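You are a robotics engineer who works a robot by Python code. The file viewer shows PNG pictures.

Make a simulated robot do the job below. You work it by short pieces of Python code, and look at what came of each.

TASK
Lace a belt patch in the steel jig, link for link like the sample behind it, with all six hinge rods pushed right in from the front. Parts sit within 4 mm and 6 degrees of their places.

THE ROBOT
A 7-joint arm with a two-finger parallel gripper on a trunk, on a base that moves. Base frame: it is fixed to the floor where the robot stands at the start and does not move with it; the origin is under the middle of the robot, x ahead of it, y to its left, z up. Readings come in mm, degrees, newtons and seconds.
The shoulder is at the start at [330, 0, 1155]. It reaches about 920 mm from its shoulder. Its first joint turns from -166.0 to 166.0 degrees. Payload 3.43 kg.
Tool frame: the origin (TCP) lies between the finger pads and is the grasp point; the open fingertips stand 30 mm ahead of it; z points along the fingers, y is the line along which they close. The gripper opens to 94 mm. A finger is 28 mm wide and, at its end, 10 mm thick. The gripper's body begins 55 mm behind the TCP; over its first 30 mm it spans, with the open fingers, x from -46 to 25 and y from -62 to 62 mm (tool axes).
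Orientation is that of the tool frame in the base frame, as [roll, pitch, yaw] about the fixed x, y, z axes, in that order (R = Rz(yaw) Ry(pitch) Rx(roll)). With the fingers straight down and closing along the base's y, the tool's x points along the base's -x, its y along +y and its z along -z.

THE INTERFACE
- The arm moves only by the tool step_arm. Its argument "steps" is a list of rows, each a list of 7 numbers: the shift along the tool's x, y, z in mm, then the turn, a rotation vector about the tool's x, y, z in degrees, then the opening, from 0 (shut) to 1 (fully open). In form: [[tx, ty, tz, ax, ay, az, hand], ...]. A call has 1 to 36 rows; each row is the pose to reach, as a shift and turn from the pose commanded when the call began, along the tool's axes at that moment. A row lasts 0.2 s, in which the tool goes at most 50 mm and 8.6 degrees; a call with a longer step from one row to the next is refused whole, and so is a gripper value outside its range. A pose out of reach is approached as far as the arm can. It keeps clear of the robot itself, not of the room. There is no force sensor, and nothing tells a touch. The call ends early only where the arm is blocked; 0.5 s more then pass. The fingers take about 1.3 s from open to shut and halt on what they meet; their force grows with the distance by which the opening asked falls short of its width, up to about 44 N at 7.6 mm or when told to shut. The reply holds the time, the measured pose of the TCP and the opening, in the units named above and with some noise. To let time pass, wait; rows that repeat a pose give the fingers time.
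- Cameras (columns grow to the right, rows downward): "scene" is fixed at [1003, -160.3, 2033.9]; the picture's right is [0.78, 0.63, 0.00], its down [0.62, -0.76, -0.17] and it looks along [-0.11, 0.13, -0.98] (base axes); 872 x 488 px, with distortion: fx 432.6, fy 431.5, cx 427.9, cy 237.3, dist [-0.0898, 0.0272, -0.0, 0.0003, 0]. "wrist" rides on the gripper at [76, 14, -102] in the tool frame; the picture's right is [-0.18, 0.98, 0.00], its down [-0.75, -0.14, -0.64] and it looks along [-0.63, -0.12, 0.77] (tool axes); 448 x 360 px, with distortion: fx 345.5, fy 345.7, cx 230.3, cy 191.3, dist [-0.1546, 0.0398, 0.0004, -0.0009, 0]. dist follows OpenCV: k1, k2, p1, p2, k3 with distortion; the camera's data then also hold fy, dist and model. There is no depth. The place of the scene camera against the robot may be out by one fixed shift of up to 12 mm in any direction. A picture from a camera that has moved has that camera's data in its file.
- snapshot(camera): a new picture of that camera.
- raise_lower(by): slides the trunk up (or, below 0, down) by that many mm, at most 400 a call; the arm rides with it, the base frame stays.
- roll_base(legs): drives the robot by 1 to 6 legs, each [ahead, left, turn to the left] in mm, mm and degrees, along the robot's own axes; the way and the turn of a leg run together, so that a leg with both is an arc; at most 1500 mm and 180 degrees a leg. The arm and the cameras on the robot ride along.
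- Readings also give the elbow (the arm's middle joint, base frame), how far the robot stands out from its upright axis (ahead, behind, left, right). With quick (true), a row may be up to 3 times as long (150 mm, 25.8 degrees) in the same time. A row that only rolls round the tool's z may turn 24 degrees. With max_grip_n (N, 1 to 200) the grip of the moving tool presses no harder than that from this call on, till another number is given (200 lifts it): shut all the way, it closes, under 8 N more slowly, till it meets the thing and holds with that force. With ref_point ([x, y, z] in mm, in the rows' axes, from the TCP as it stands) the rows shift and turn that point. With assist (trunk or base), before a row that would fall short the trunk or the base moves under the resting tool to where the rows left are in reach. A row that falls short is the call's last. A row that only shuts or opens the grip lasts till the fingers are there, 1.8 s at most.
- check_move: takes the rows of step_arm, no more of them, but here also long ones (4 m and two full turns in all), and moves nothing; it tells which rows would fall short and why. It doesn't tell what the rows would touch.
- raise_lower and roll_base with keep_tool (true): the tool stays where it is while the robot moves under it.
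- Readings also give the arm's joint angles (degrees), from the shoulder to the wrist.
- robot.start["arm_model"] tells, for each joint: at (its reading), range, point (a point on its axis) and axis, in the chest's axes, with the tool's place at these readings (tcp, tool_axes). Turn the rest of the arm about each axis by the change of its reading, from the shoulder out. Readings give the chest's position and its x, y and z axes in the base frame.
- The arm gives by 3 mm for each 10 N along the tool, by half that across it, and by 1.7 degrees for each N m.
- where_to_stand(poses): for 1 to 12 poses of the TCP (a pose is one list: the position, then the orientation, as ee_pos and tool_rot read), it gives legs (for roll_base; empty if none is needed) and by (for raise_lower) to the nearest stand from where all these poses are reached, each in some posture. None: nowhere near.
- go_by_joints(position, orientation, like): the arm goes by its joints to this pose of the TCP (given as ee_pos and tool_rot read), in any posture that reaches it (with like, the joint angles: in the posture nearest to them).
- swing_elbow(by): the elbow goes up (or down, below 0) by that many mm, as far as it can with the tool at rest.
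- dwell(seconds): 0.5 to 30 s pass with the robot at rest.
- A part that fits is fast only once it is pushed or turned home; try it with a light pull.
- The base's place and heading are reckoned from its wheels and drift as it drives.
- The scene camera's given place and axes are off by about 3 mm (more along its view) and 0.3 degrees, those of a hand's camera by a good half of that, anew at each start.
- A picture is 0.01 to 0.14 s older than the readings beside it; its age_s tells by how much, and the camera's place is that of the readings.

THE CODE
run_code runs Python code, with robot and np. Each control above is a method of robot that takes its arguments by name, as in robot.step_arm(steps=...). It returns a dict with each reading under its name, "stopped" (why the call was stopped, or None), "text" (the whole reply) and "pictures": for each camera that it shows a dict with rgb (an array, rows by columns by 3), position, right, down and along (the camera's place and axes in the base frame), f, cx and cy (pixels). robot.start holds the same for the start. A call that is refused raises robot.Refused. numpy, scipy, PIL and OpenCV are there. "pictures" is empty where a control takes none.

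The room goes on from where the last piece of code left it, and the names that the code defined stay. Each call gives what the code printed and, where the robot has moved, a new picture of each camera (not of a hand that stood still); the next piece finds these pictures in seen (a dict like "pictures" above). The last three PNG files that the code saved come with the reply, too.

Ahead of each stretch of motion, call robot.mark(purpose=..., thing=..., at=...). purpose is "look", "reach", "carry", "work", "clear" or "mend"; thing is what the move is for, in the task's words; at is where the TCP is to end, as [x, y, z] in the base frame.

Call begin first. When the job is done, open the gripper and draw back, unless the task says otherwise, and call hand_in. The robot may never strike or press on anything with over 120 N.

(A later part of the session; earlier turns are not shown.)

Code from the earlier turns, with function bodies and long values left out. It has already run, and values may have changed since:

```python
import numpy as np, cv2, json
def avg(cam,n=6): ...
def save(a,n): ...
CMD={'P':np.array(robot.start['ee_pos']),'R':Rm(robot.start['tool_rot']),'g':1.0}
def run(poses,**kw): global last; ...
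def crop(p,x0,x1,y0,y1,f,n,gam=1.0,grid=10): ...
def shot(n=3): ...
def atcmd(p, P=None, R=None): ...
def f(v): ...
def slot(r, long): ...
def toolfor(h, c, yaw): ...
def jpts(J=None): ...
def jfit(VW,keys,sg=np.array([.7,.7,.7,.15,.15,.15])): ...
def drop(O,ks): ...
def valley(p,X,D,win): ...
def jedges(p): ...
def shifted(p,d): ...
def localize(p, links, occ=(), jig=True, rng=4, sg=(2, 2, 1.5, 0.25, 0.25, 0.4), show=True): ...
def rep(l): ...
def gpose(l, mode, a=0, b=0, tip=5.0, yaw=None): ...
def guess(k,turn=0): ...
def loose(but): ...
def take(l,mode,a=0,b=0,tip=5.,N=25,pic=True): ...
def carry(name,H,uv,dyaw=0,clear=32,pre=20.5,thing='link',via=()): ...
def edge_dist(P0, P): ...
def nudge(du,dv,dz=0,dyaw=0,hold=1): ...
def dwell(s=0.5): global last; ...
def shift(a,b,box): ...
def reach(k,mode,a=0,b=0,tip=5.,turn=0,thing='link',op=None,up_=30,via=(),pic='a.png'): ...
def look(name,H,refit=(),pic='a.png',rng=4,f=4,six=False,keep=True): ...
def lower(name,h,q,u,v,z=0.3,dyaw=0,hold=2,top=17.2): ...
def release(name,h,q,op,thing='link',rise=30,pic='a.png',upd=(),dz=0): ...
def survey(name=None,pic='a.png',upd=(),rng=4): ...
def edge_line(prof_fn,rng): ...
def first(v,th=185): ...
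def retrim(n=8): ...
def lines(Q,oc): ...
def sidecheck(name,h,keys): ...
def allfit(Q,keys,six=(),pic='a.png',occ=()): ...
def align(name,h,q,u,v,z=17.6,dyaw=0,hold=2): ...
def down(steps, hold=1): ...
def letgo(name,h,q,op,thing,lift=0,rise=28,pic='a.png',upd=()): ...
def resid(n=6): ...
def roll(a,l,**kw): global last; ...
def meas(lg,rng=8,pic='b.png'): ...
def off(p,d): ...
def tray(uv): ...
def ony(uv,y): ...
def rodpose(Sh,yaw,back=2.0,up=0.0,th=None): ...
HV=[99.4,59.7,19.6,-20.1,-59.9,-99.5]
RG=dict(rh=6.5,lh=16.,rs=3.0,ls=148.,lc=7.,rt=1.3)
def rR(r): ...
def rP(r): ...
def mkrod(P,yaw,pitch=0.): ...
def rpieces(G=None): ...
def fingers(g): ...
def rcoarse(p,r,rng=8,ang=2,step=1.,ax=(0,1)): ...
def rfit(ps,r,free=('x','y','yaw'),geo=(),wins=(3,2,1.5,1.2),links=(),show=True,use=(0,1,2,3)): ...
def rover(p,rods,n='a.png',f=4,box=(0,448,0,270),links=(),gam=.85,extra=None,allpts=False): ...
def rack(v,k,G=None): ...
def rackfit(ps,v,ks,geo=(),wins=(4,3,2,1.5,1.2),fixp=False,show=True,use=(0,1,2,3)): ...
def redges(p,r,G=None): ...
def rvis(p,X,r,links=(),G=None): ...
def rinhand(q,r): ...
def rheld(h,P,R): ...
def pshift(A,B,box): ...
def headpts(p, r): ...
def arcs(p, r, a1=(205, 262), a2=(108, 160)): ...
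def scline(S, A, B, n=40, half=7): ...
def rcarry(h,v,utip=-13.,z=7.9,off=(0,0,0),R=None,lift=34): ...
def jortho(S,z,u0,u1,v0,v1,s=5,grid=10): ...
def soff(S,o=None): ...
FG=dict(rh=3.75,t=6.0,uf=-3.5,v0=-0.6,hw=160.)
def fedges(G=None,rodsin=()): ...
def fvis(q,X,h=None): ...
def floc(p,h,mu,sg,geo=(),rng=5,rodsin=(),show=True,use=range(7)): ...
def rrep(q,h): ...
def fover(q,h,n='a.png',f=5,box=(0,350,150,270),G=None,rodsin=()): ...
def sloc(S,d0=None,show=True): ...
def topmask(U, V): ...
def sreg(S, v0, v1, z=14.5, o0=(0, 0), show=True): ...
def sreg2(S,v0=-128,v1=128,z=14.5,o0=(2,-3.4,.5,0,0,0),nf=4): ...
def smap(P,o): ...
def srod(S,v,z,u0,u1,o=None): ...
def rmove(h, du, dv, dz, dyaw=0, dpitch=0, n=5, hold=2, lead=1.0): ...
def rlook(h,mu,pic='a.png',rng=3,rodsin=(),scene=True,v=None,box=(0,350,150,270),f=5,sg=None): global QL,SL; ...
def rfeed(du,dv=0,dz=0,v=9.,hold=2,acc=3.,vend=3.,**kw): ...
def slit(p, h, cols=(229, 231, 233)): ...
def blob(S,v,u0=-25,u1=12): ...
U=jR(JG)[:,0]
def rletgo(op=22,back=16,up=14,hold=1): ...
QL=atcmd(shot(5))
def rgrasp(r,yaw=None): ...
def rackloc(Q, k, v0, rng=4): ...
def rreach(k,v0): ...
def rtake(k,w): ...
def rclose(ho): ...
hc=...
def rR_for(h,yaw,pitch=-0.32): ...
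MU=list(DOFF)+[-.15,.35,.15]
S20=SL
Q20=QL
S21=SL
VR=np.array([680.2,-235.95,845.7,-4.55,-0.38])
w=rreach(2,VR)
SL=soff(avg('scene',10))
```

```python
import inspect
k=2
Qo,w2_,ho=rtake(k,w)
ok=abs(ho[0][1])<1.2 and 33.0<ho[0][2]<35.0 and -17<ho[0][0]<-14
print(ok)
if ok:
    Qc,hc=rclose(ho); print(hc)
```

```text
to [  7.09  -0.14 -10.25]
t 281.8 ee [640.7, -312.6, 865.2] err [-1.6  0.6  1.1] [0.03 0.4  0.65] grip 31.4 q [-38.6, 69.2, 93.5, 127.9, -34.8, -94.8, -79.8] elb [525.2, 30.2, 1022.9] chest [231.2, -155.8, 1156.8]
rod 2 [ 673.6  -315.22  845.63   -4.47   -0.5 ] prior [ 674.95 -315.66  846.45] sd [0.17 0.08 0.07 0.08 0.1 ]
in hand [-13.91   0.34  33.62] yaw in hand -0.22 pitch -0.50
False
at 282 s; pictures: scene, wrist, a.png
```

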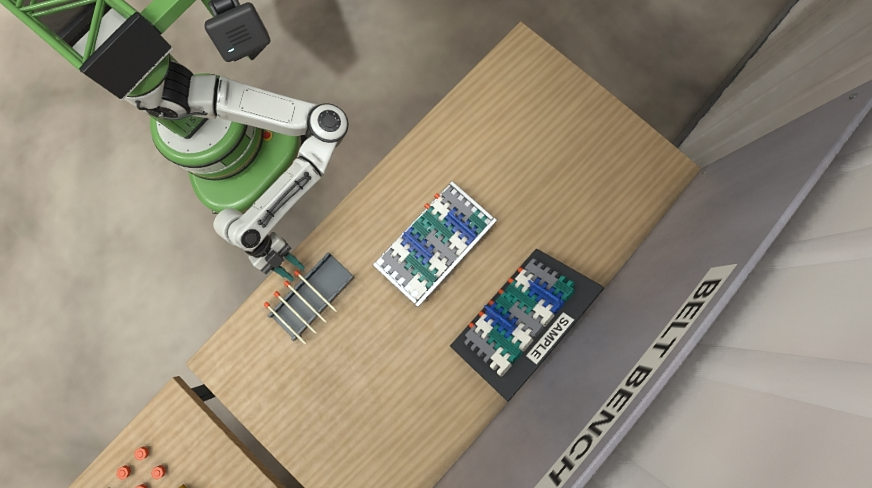

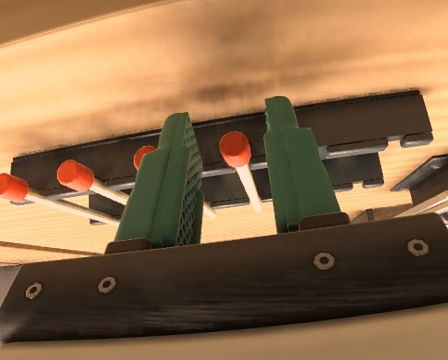

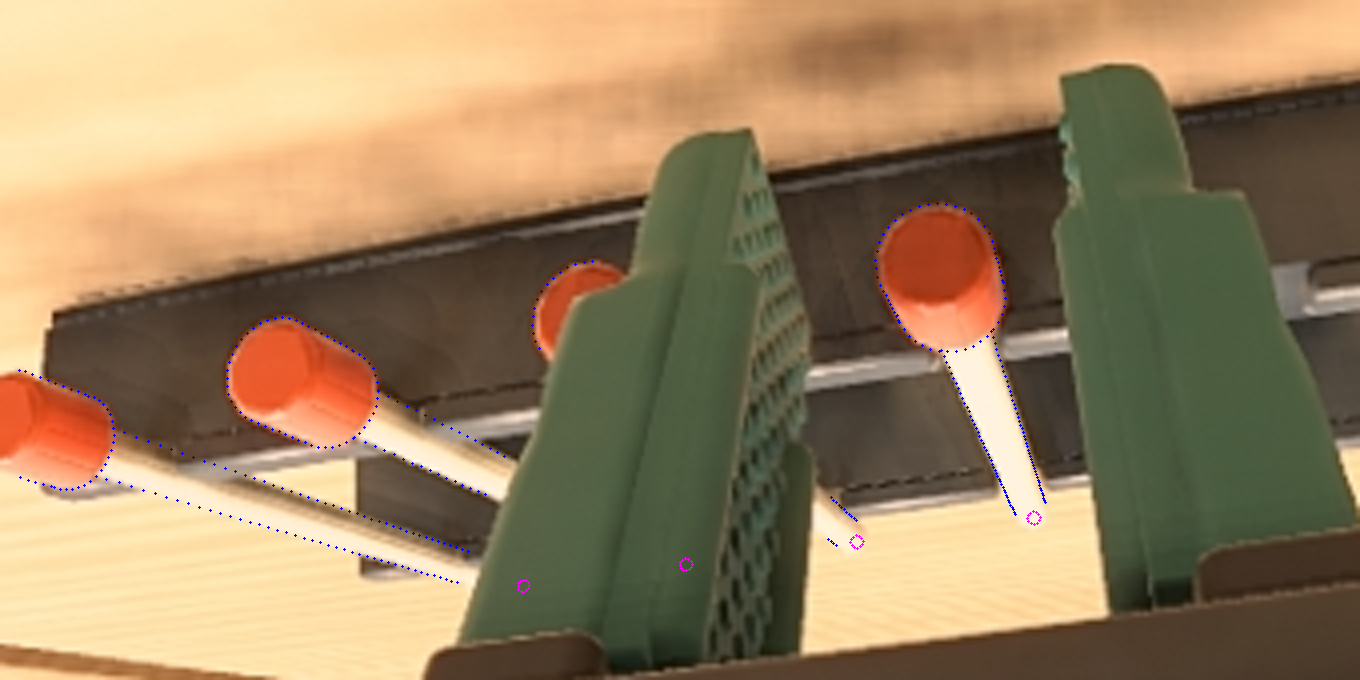

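```python
P=CMD['P']+CMD['R']@[1.5,0.2,-0.2]
run([(P,CMD['R'],CMD['g'])]*2)
Qo=atcmd(shot(5)); n_=np.array([-np.sin(np.radians(w2_[3])),np.cos(np.radians(w2_[3])),0])
w3_=rackloc(Qo,k,np.r_[w2_[:3]+40*k*n_,w2_[3:]],rng=2); ho=rinhand(Qo,rack(w3_,0)); print(ho[0].round(2),np.degrees(ho[1][1]))
ok=abs(ho[0][1])<1.2 and 33.0<ho[0][2]<35.0 and -17<ho[0][0]<-14.3
print(ok)
if ok:
    Qc,hc=rclose(ho); print(hc)
```

```text
t 282.3 ee [637.6, -310.8, 865.2] err [-3.4  2.1  1.8] [0.02 0.3  0.55] grip 31.4 q [-38.6, 69.1, 93.6, 128.1, -34.7, -95.0, -79.9] elb [525.2, 30.2, 1022.9] chest [231.2, -155.8, 1156.8]
rod 2 [ 673.57 -315.18  845.29   -4.45   -0.51] prior [ 673.6  -315.22  845.63] sd [0.17 0.08 0.07 0.07 0.08]
[-15.17   0.18  34.08] -0.19875219464712626
True
t 283.3 ee [637.8, -310.7, 864.8] err [-3.2  2.2  1.4] [0.03 0.4  0.65] grip 11.3 q [-38.7, 69.1, 93.7, 128.0, -34.6, -94.9, -79.9] elb [525.2, 30.2, 1022.9] chest [231.2, -155.8, 1156.8]
(array([-15.29,   0.  ,  33.92]), array([-0.8 , -0.  ,  0.59]))
at 283 s; pictures: scene, wrist
```

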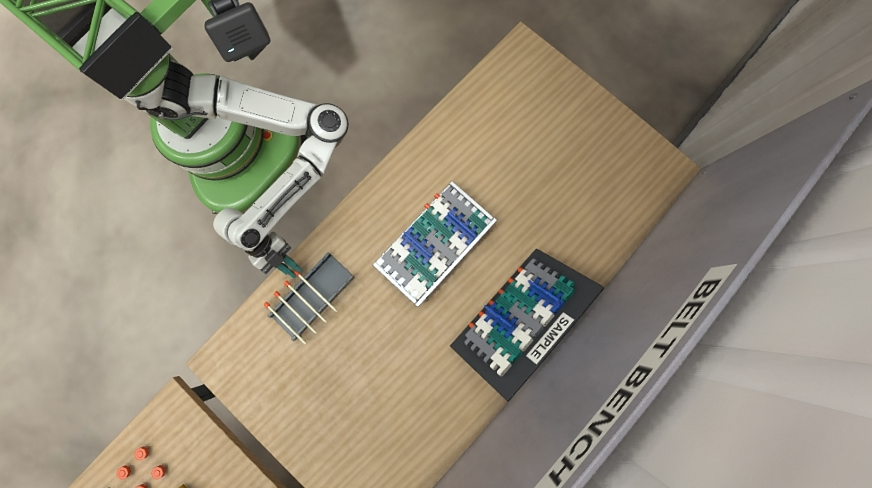

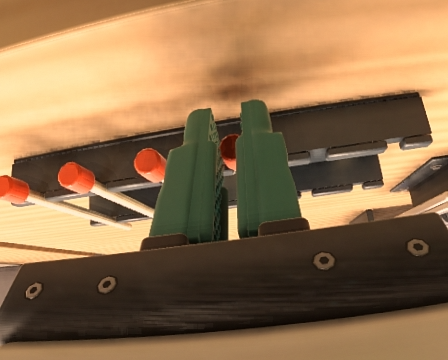

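```python
DOFF=[-4.2,3.5,-1.7]
rcarry(hc,19.4,utip=-6,off=DOFF,R=rR_for(hc,-3.85,-0.35))
MU=list(DOFF)+[-.15,.35,.15]
q,d=rlook(hc,MU,rodsin=tuple(range(1,k+1)),box=(0,448,130,270),f=4)
```

```text
t 286.2 ee [642.7, 29.9, 889.3] err [-5.4  4.3  0.3] [0.02 0.24 0.35] grip 11.3 q [-92.8, 85.5, 100.6, 121.0, -61.1, -51.3, -33.9] elb [249.2, 212.1, 1119.7] chest [231.1, -155.7, 1156.3]
floc [-6.13  2.13 -1.24  0.03  0.33  0.57] {} rms 0.61 n 171 sd [0.47 1.49 0.43 0.08 0.13 0.35]
  shoulder [-155.95   18.23    8.17] tip [-7.95 19.45  8.23]
  scene v at shoulder, tip: [19.89 20.45] sd 0.11
at 286 s; pictures: scene, wrist, a.png
```

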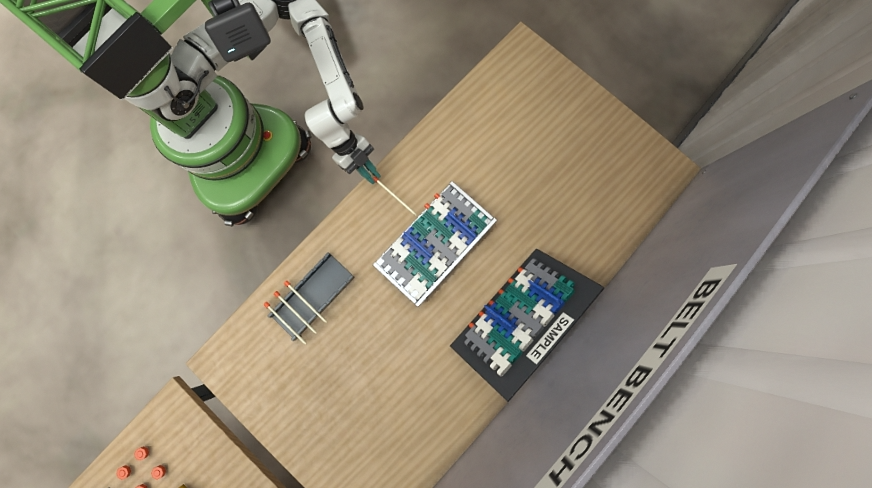

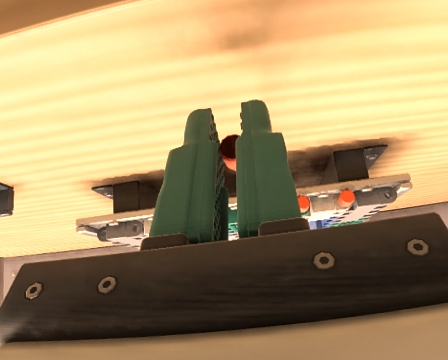

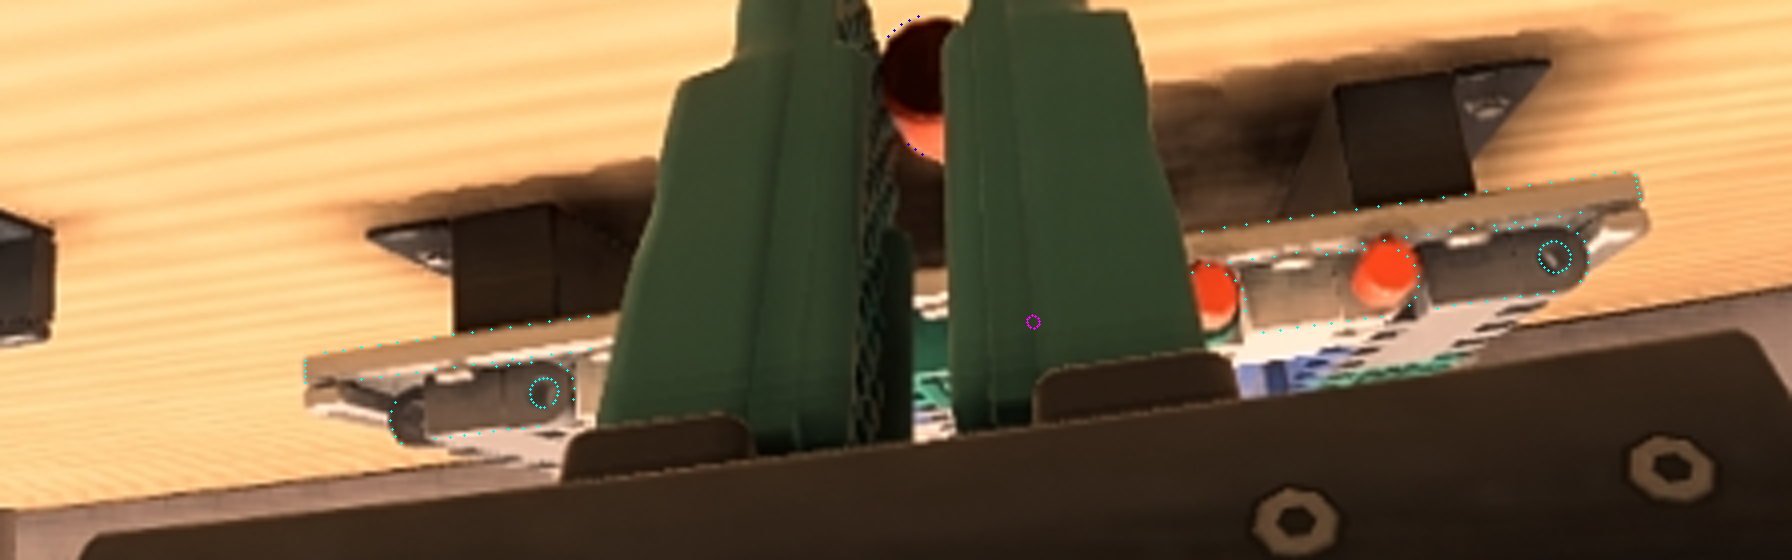

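```python
robot.mark(purpose='work',thing='hinge rod',at=(CMD['P']+160*U).round().tolist())
rmove(hc,19,-0.65,-0.2,dyaw=0,n=6,lead=3.0)
q,d=rlook(hc,[-6,3,-1.4,0,.35,.3],rodsin=tuple(range(1,k+1)),box=(0,448,130,270),f=4)
```

```text
t 287.9 ee [660.8, 26.8, 889.9] err [-6.2  3.1  1.1] [-0.06  0.24  0.49] grip 11.3 q [-89.9, 84.9, 99.8, 118.1, -61.4, -51.8, -33.7] elb [270.3, 212.5, 1115.0] chest [231.1, -155.7, 1156.2]
floc [-5.51  2.45 -0.94  0.02  0.34  0.37] {} rms 0.65 n 179 sd [0.41 0.99 0.38 0.07 0.12 0.25]
  shoulder [-136.34   17.83    8.26] tip [11.65 18.52  8.3 ]
  scene v at shoulder, tip: [18.64 19.09] sd 0.11
at 288 s; pictures: scene, wrist, a.png
```

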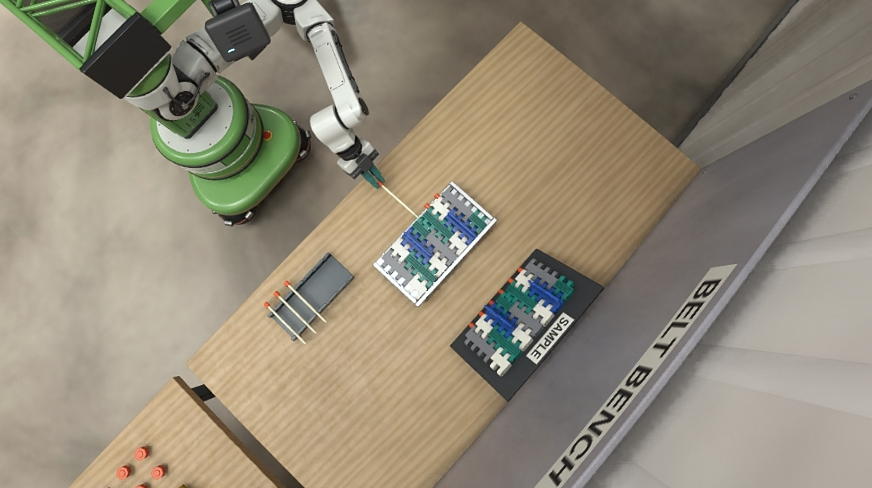

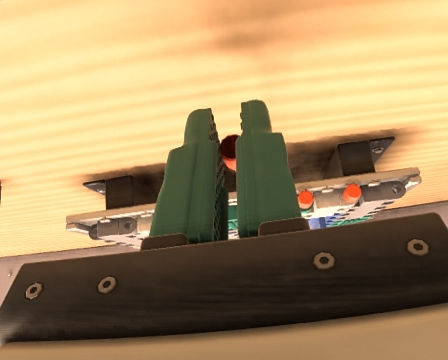

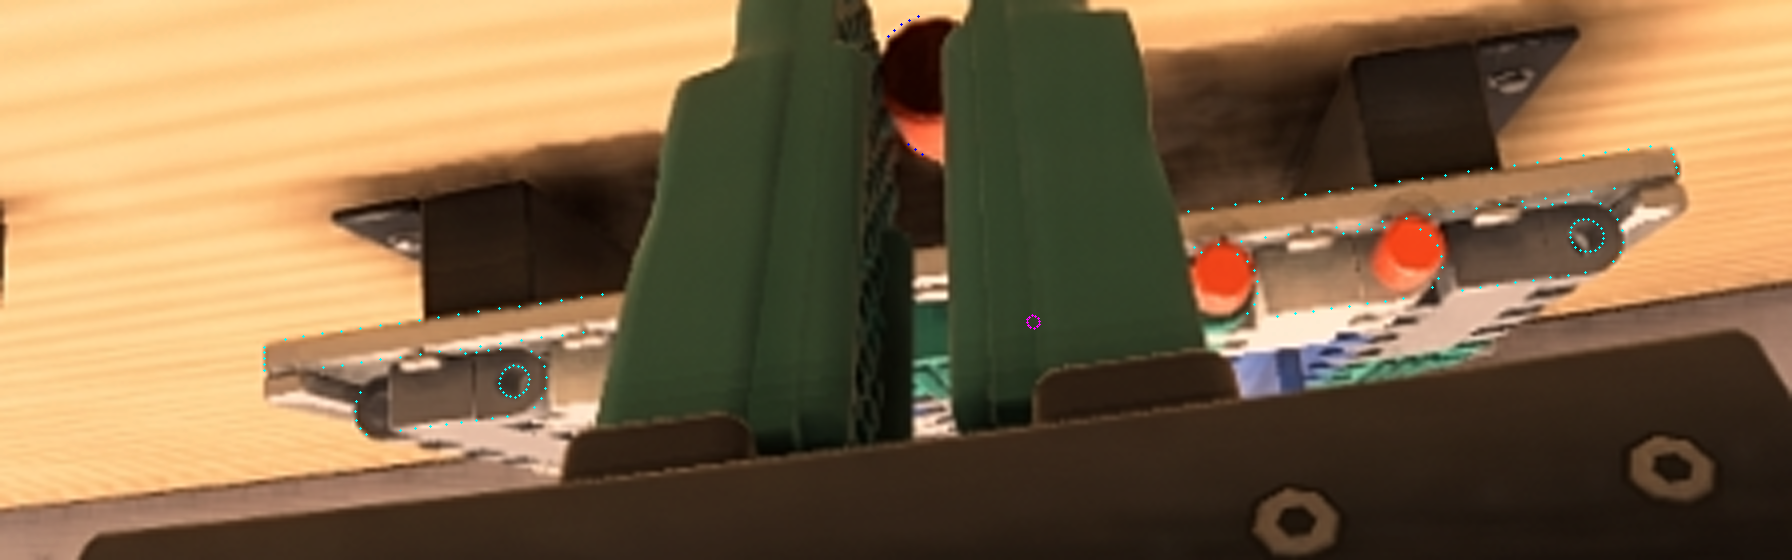

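```python
rfeed(141.6,0.6,-0.3,v=11,acc=3.5,vend=2.2,max_grip_n=26)
q,d=rlook(hc,[-5.5,3.4,-1.5,-.05,.35,.1],rodsin=tuple(range(1,k+1)),box=(0,448,60,270),f=4,sg=[3,3,2,.3,.3,.4])
print([blob(SL,v) for v in HV[:3]])
save(jortho(SL,12,-40,160,-165,165,s=4),'b.png')
```

```text
t 291.8 ee [802.0, 18.4, 889.9] err [-6.4  3.3  1.4] [0.11 0.43 0.41] grip 11.4 q [-70.4, 80.4, 93.6, 92.4, -65.9, -52.8, -24.7] elb [386.9, 176.1, 1094.5] chest [230.9, -156.6, 1158.1]
floc [-6.86  3.74 -1.47 -0.    0.35  0.64] {} rms 0.56 n 188 sd [0.26 0.24 0.19 0.08 0.29 0.18]
  shoulder [ 3.81 19.77  7.43] tip [151.81  21.17   7.42]
[(np.float64(-10.25), np.float64(3.75), np.float64(-3.25)), (np.float64(-10.75), np.float64(2.5), np.float64(-4.125)), (np.float64(-9.5), np.float64(2.75), np.float64(-3.375))]
at 292 s; pictures: scene, wrist, a.png, b.png
```

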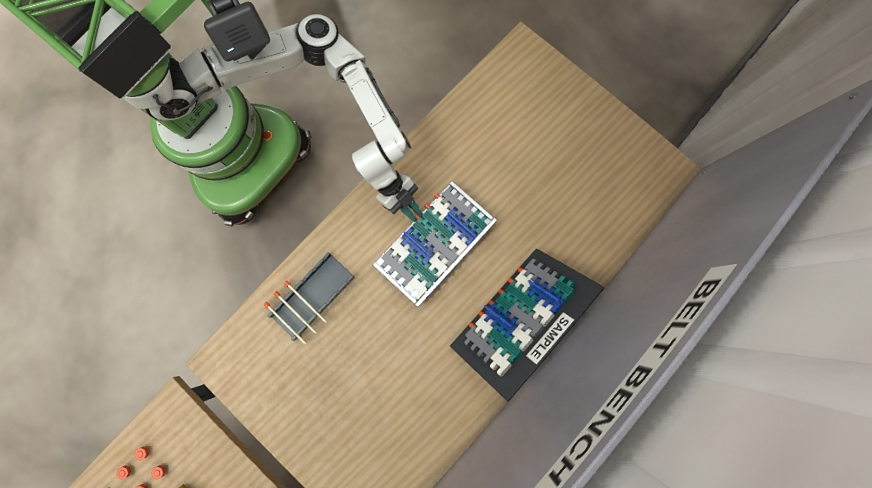

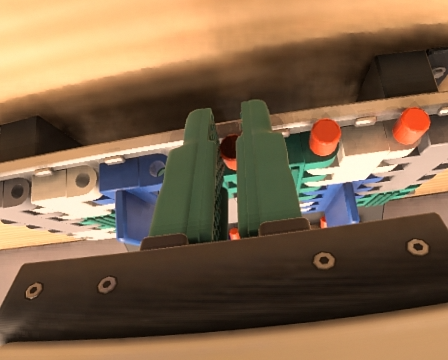

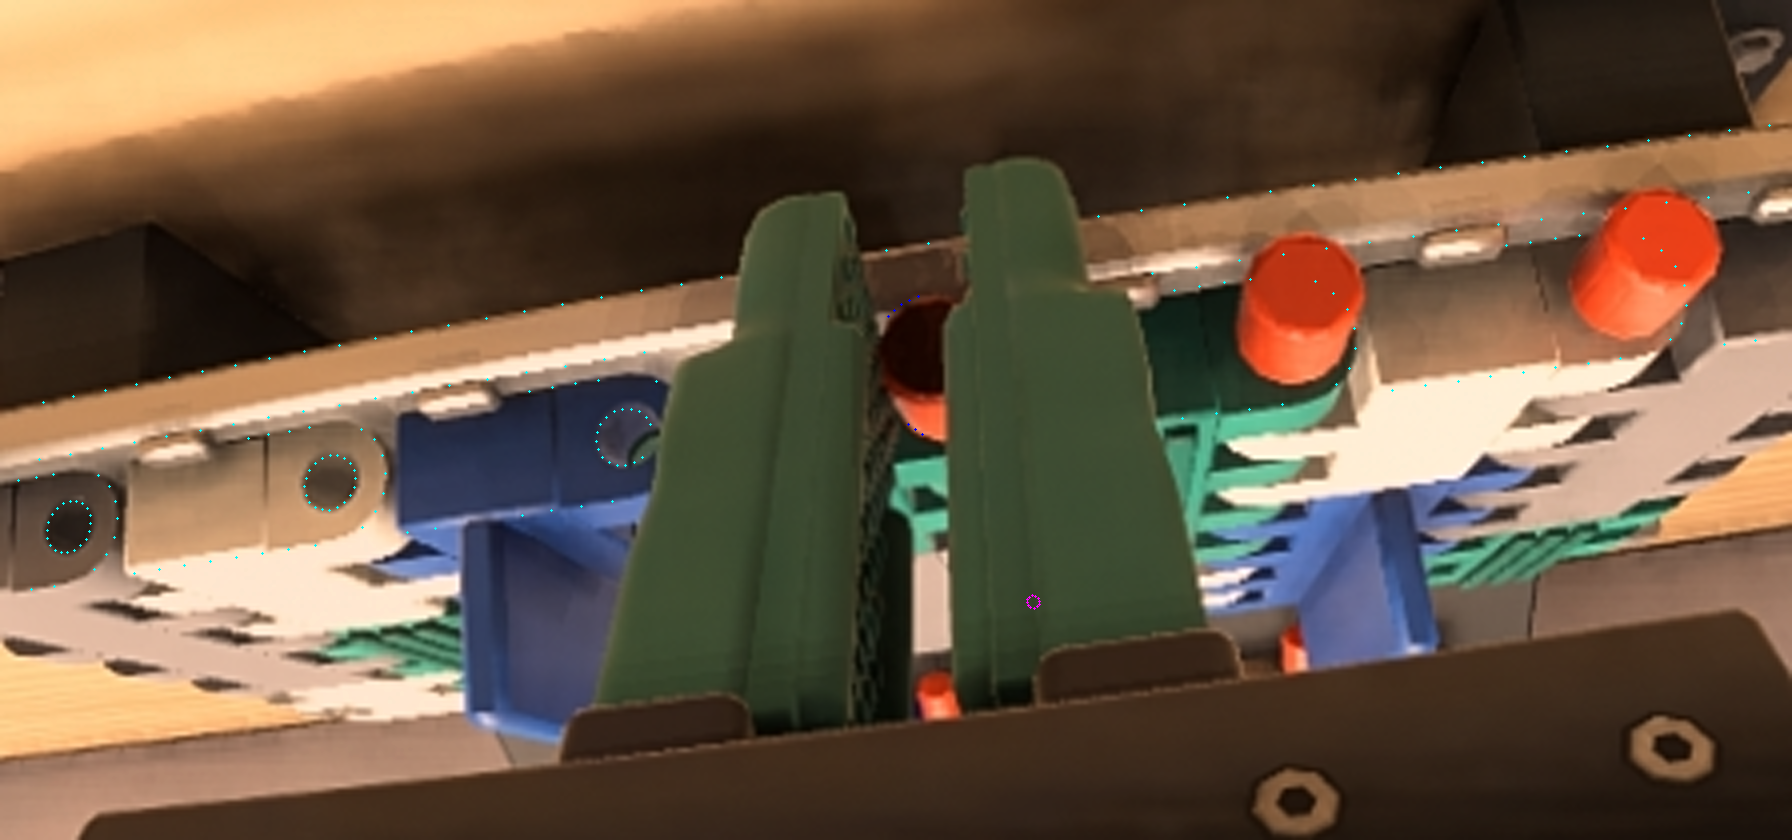

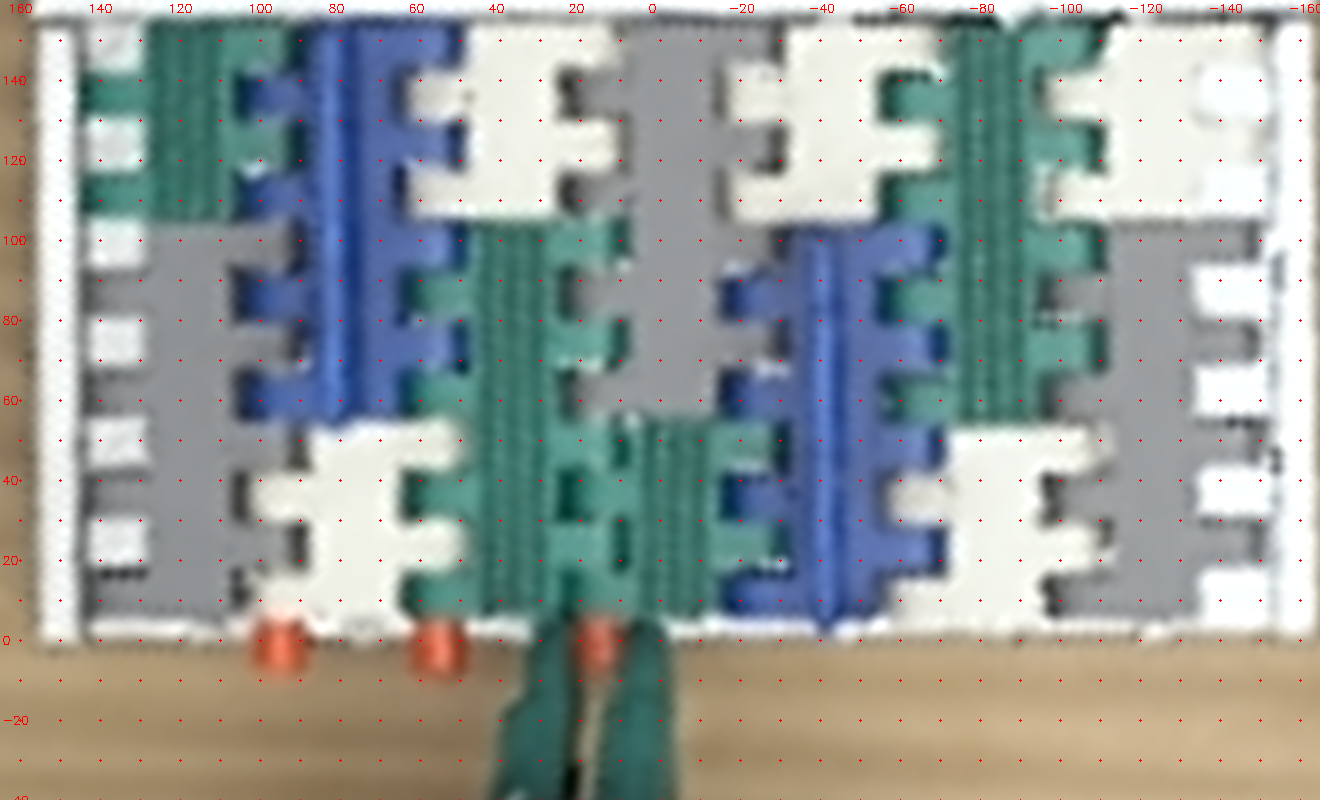

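```python
P=CMD['P']+2.4*U
run([(CMD['P']+1.4*U,CMD['R'],CMD['g']),(P,CMD['R'],CMD['g']),(P,CMD['R'],CMD['g'])])
q,d=rlook(hc,[-7.5,3.6,-1.5,-.05,.35,.3],rodsin=tuple(range(1,k+1)),box=(0,448,60,270),f=4,sg=[3,3,2,.3,.3,.4])
print([blob(SL,v) for v in HV[:3]])
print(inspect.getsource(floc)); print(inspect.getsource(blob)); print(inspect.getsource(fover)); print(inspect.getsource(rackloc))
```

```text
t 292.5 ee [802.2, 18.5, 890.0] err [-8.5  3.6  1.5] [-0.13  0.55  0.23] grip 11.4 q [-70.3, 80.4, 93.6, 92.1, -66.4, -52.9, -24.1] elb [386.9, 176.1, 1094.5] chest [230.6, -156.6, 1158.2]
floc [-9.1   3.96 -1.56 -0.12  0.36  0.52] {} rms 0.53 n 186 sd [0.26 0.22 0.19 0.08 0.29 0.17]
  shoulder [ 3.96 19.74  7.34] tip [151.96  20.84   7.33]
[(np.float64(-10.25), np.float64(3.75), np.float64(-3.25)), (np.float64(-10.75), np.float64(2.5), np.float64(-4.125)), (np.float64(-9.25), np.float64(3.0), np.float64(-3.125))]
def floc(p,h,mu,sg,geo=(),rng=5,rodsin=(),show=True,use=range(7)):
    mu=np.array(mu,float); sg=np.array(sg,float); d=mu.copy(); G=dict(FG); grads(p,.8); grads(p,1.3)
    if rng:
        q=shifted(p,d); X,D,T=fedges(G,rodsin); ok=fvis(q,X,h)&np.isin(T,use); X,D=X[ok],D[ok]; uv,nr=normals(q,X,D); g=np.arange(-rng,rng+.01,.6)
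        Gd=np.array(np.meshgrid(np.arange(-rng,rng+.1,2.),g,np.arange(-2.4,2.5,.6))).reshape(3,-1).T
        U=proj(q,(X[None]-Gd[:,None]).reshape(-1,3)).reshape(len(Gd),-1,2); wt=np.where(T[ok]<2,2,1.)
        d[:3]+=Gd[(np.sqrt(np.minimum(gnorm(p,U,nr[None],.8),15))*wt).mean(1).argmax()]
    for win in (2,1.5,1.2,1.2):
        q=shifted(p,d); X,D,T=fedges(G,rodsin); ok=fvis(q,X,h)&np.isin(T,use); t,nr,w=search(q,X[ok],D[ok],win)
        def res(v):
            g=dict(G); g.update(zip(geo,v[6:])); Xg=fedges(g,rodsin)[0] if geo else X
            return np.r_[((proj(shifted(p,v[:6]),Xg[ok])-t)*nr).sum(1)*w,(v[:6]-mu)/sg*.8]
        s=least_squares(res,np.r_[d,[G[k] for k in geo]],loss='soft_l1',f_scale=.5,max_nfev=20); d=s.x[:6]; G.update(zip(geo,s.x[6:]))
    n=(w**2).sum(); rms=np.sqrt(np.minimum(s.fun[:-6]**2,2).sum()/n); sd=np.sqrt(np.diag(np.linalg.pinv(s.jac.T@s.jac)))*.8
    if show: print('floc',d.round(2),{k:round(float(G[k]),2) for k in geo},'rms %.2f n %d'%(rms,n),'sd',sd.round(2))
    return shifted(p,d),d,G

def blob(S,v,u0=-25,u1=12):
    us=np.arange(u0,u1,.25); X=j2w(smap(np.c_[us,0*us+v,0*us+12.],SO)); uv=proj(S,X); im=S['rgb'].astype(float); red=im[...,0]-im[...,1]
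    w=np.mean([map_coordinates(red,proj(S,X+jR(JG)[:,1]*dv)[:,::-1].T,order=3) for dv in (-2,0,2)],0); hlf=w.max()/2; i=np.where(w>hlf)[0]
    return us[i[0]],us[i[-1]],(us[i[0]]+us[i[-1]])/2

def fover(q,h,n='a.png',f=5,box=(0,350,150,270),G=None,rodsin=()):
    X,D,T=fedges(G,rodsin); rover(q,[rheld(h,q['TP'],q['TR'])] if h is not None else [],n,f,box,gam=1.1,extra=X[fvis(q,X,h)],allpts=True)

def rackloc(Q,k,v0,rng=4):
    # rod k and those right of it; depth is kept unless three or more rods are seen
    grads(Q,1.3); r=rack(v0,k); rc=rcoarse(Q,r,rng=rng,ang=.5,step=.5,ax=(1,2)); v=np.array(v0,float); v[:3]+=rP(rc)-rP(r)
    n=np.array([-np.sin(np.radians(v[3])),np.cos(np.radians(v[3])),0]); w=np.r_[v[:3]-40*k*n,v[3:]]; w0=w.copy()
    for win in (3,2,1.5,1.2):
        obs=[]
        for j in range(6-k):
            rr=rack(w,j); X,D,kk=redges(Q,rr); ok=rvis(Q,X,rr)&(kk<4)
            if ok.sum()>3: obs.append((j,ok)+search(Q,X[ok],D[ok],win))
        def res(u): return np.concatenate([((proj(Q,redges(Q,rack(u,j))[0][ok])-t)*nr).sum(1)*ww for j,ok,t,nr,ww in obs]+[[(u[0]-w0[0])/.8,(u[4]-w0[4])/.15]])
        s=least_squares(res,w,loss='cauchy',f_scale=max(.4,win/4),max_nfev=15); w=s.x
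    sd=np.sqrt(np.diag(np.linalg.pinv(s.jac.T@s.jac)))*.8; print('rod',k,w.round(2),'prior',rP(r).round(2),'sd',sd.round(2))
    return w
at 293 s; pictures: scene, wrist, a.png
```

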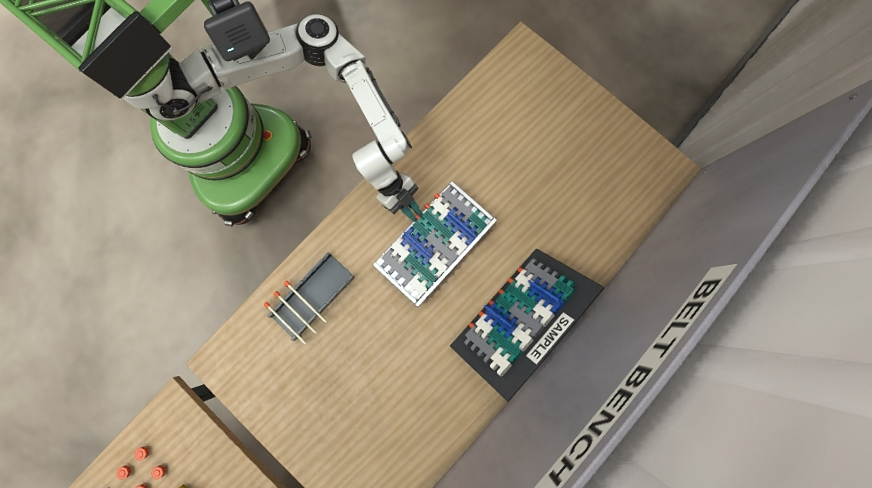

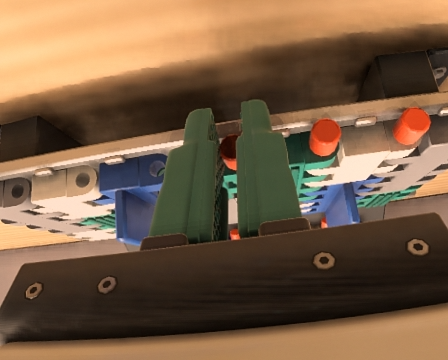

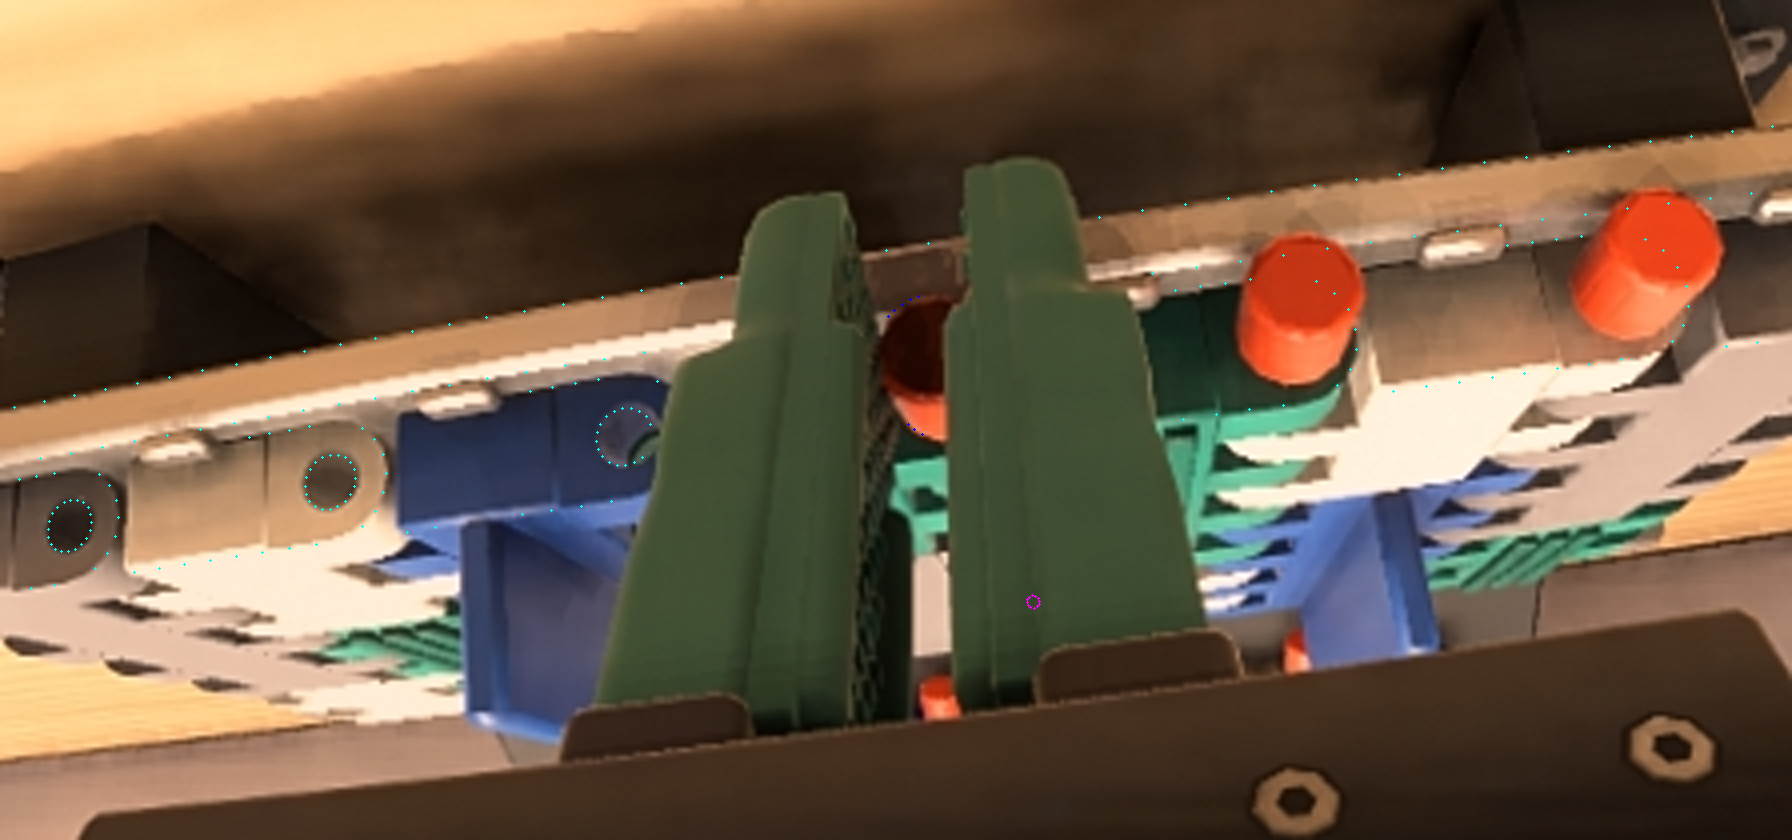

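```python
rletgo(hold=0)
SL=soff(avg('scene',10)); print([np.round(blob(SL,v),2).tolist() for v in HV[:3]])
QL=atcmd(shot(5)); q,d,G=floc(QL,None,[-4,3.5,-1.7,-.05,.35,.3],[3,3,2,.3,.3,.4],rng=3,rodsin=(1,2,3))
fover(q,None,'a.png',4,(0,448,60,270),rodsin=(1,2,3))
print(FG,RG)
```

```text
t 294.3 ee [790.1, 19.3, 901.8] err [-4.7  3.3 -0.7] [0.26 0.32 0.33] grip 32.3 q [-72.4, 81.4, 92.9, 95.7, -66.2, -54.3, -25.5] elb [380.0, 177.8, 1103.4] chest [230.9, -156.6, 1158.2]
[[-10.25, 3.75, -3.25], [-10.75, 2.75, -4.0], [-10.25, 2.5, -3.88]]
floc [-6.87  3.11 -2.07  0.3   0.5   0.83] {} rms 0.61 n 192 sd [0.4  0.38 0.35 0.12 0.4  0.24]
{'rh': 3.6, 't': 8.0, 'uf': -3.5, 'v0': -0.6, 'hw': 160.0} {'rh': 6.55, 'lh': 13.0, 'rs': 3.45, 'ls': 148.0, 'lc': 7.0, 'rt': 1.4}
at 294 s; pictures: scene, wrist, a.png
```

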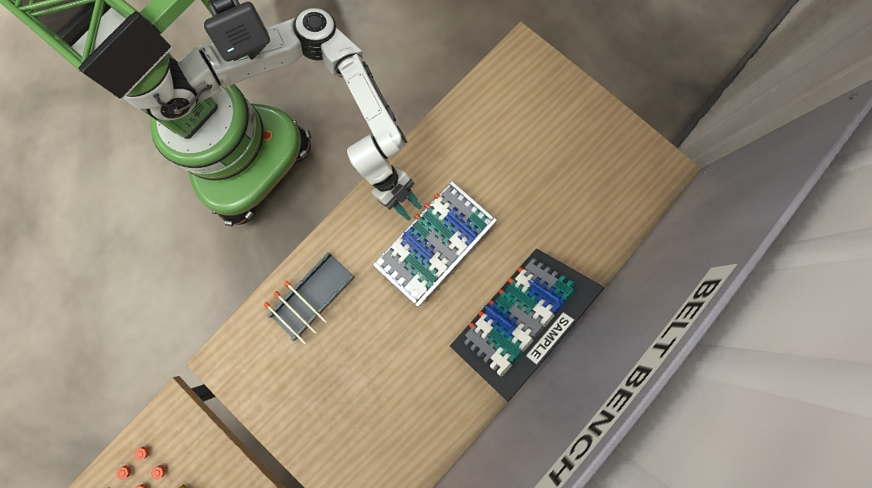

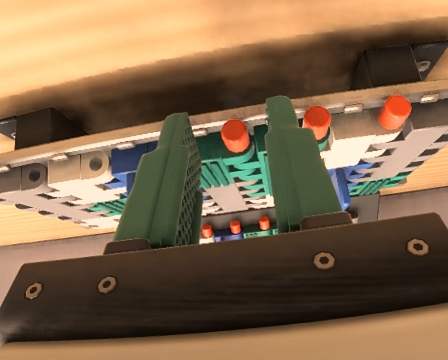

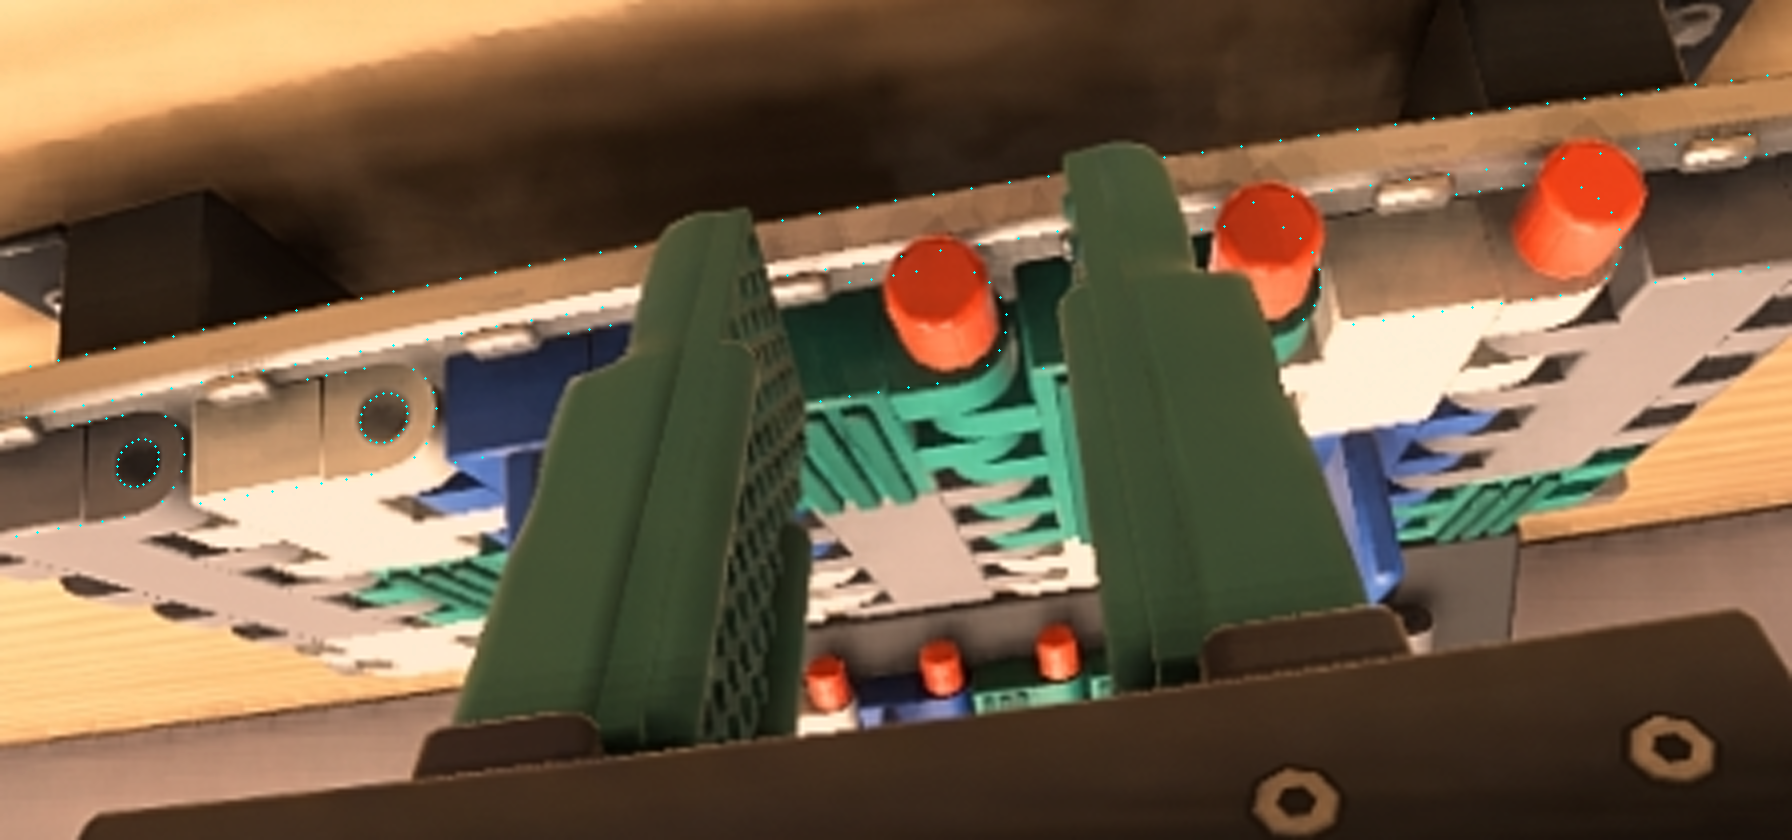

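```python
k=3
n_=np.array([-np.sin(np.radians(w3_[3])),np.cos(np.radians(w3_[3])),0])
VR2=np.r_[np.array([674.2,-315.3,845.9])+80*n_,-4.42,-0.5]; print(VR2,VR)
w=rreach(k,VR2)
```

```text
[ 680.41 -235.54  845.9    -4.42   -0.5 ] [ 680.2  -235.95  845.7    -4.55   -0.38]
t 297.4 ee [628.9, -349.7, 877.3] err [-3.6  3.   2.7] [0.12 0.49 0.58] grip 32.3 q [-30.1, 71.5, 92.2, 126.2, -36.7, -98.2, -85.6] elb [551.7, -13.6, 1037.9] chest [230.3, -156.7, 1156.2]
rod 3 [ 671.31 -355.02  845.75   -4.43   -0.57] prior [ 671.16 -355.18  845.9 ] sd [0.26 0.1  0.12 0.11 0.2 ]
at 297 s; pictures: scene, wrist, a.png
```

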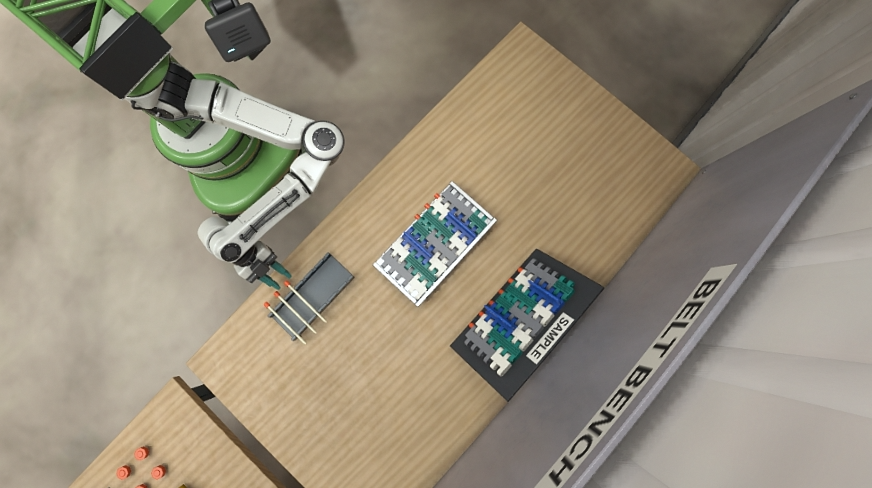

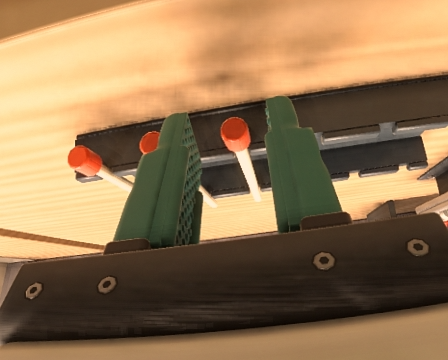

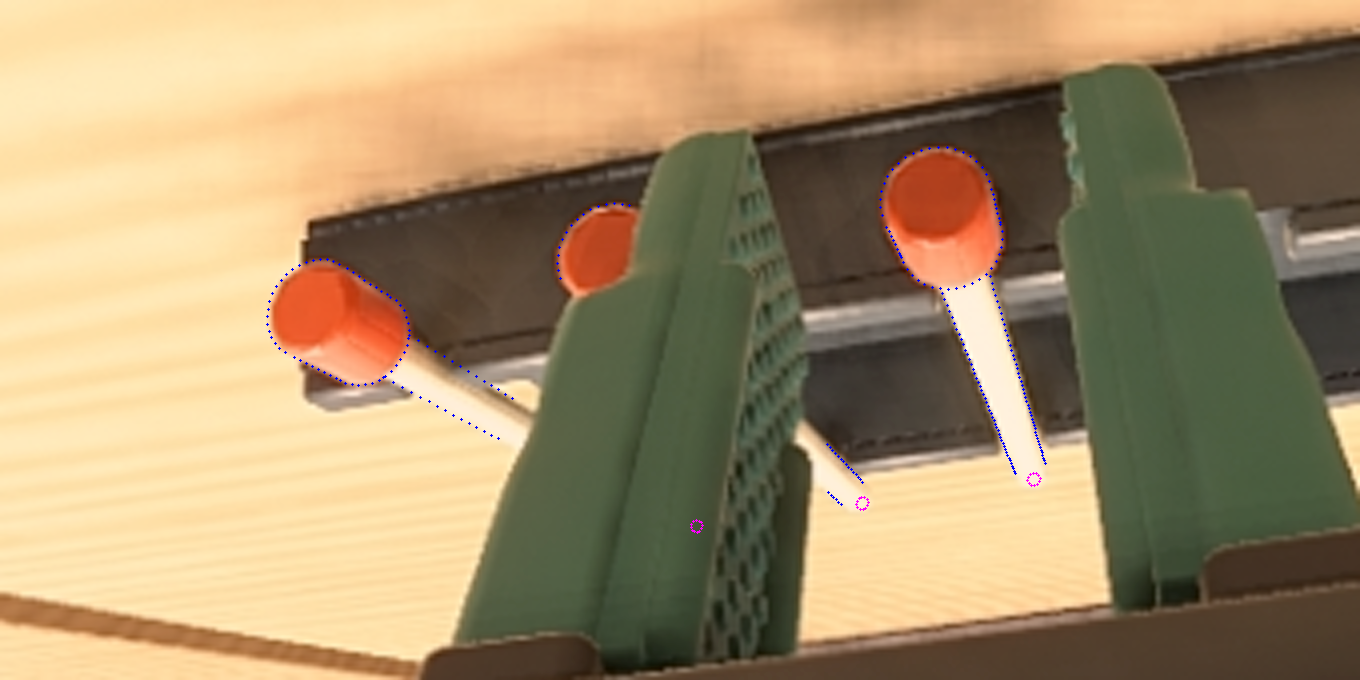

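```python
wk=w.copy(); wk[0]-=0.6; wk[2]-=0.35
Qo,w2_,ho=rtake(k,wk)
ok=abs(ho[0][1])<1.2 and 33.0<ho[0][2]<35.0 and -17<ho[0][0]<-14.2
print(ok)
if ok:
    Qc,hc=rclose(ho); print(hc)
```

```text
to [  5.55   0.17 -11.5 ]
t 298.7 ee [635.2, -350.5, 863.4] err [-2.9  2.   0.3] [0.12 0.49 0.59] grip 32.3 q [-30.6, 70.7, 93.5, 124.9, -35.3, -96.6, -84.9] elb [550.3, -10.3, 1032.2] chest [230.3, -156.7, 1156.1]
rod 3 [ 671.43 -355.15  846.     -4.38   -0.58] prior [ 670.71 -355.02  845.4 ] sd [0.28 0.09 0.11 0.08 0.1 ]
in hand [-16.44  -0.08  33.76] yaw in hand 0.05 pitch -0.58
True
t 299.7 ee [635.5, -350.4, 863.6] err [-2.6  2.1  0.5] [0.11 0.39 0.59] grip 11.5 q [-30.6, 70.7, 93.4, 124.9, -35.3, -96.5, -84.8] elb [550.3, -10.3, 1032.2] chest [230.3, -156.7, 1156.2]
(array([-16.56,   0.  ,  33.6 ]), array([-0.8 ,  0.  ,  0.59]))
at 300 s; pictures: scene, wrist, a.png
```

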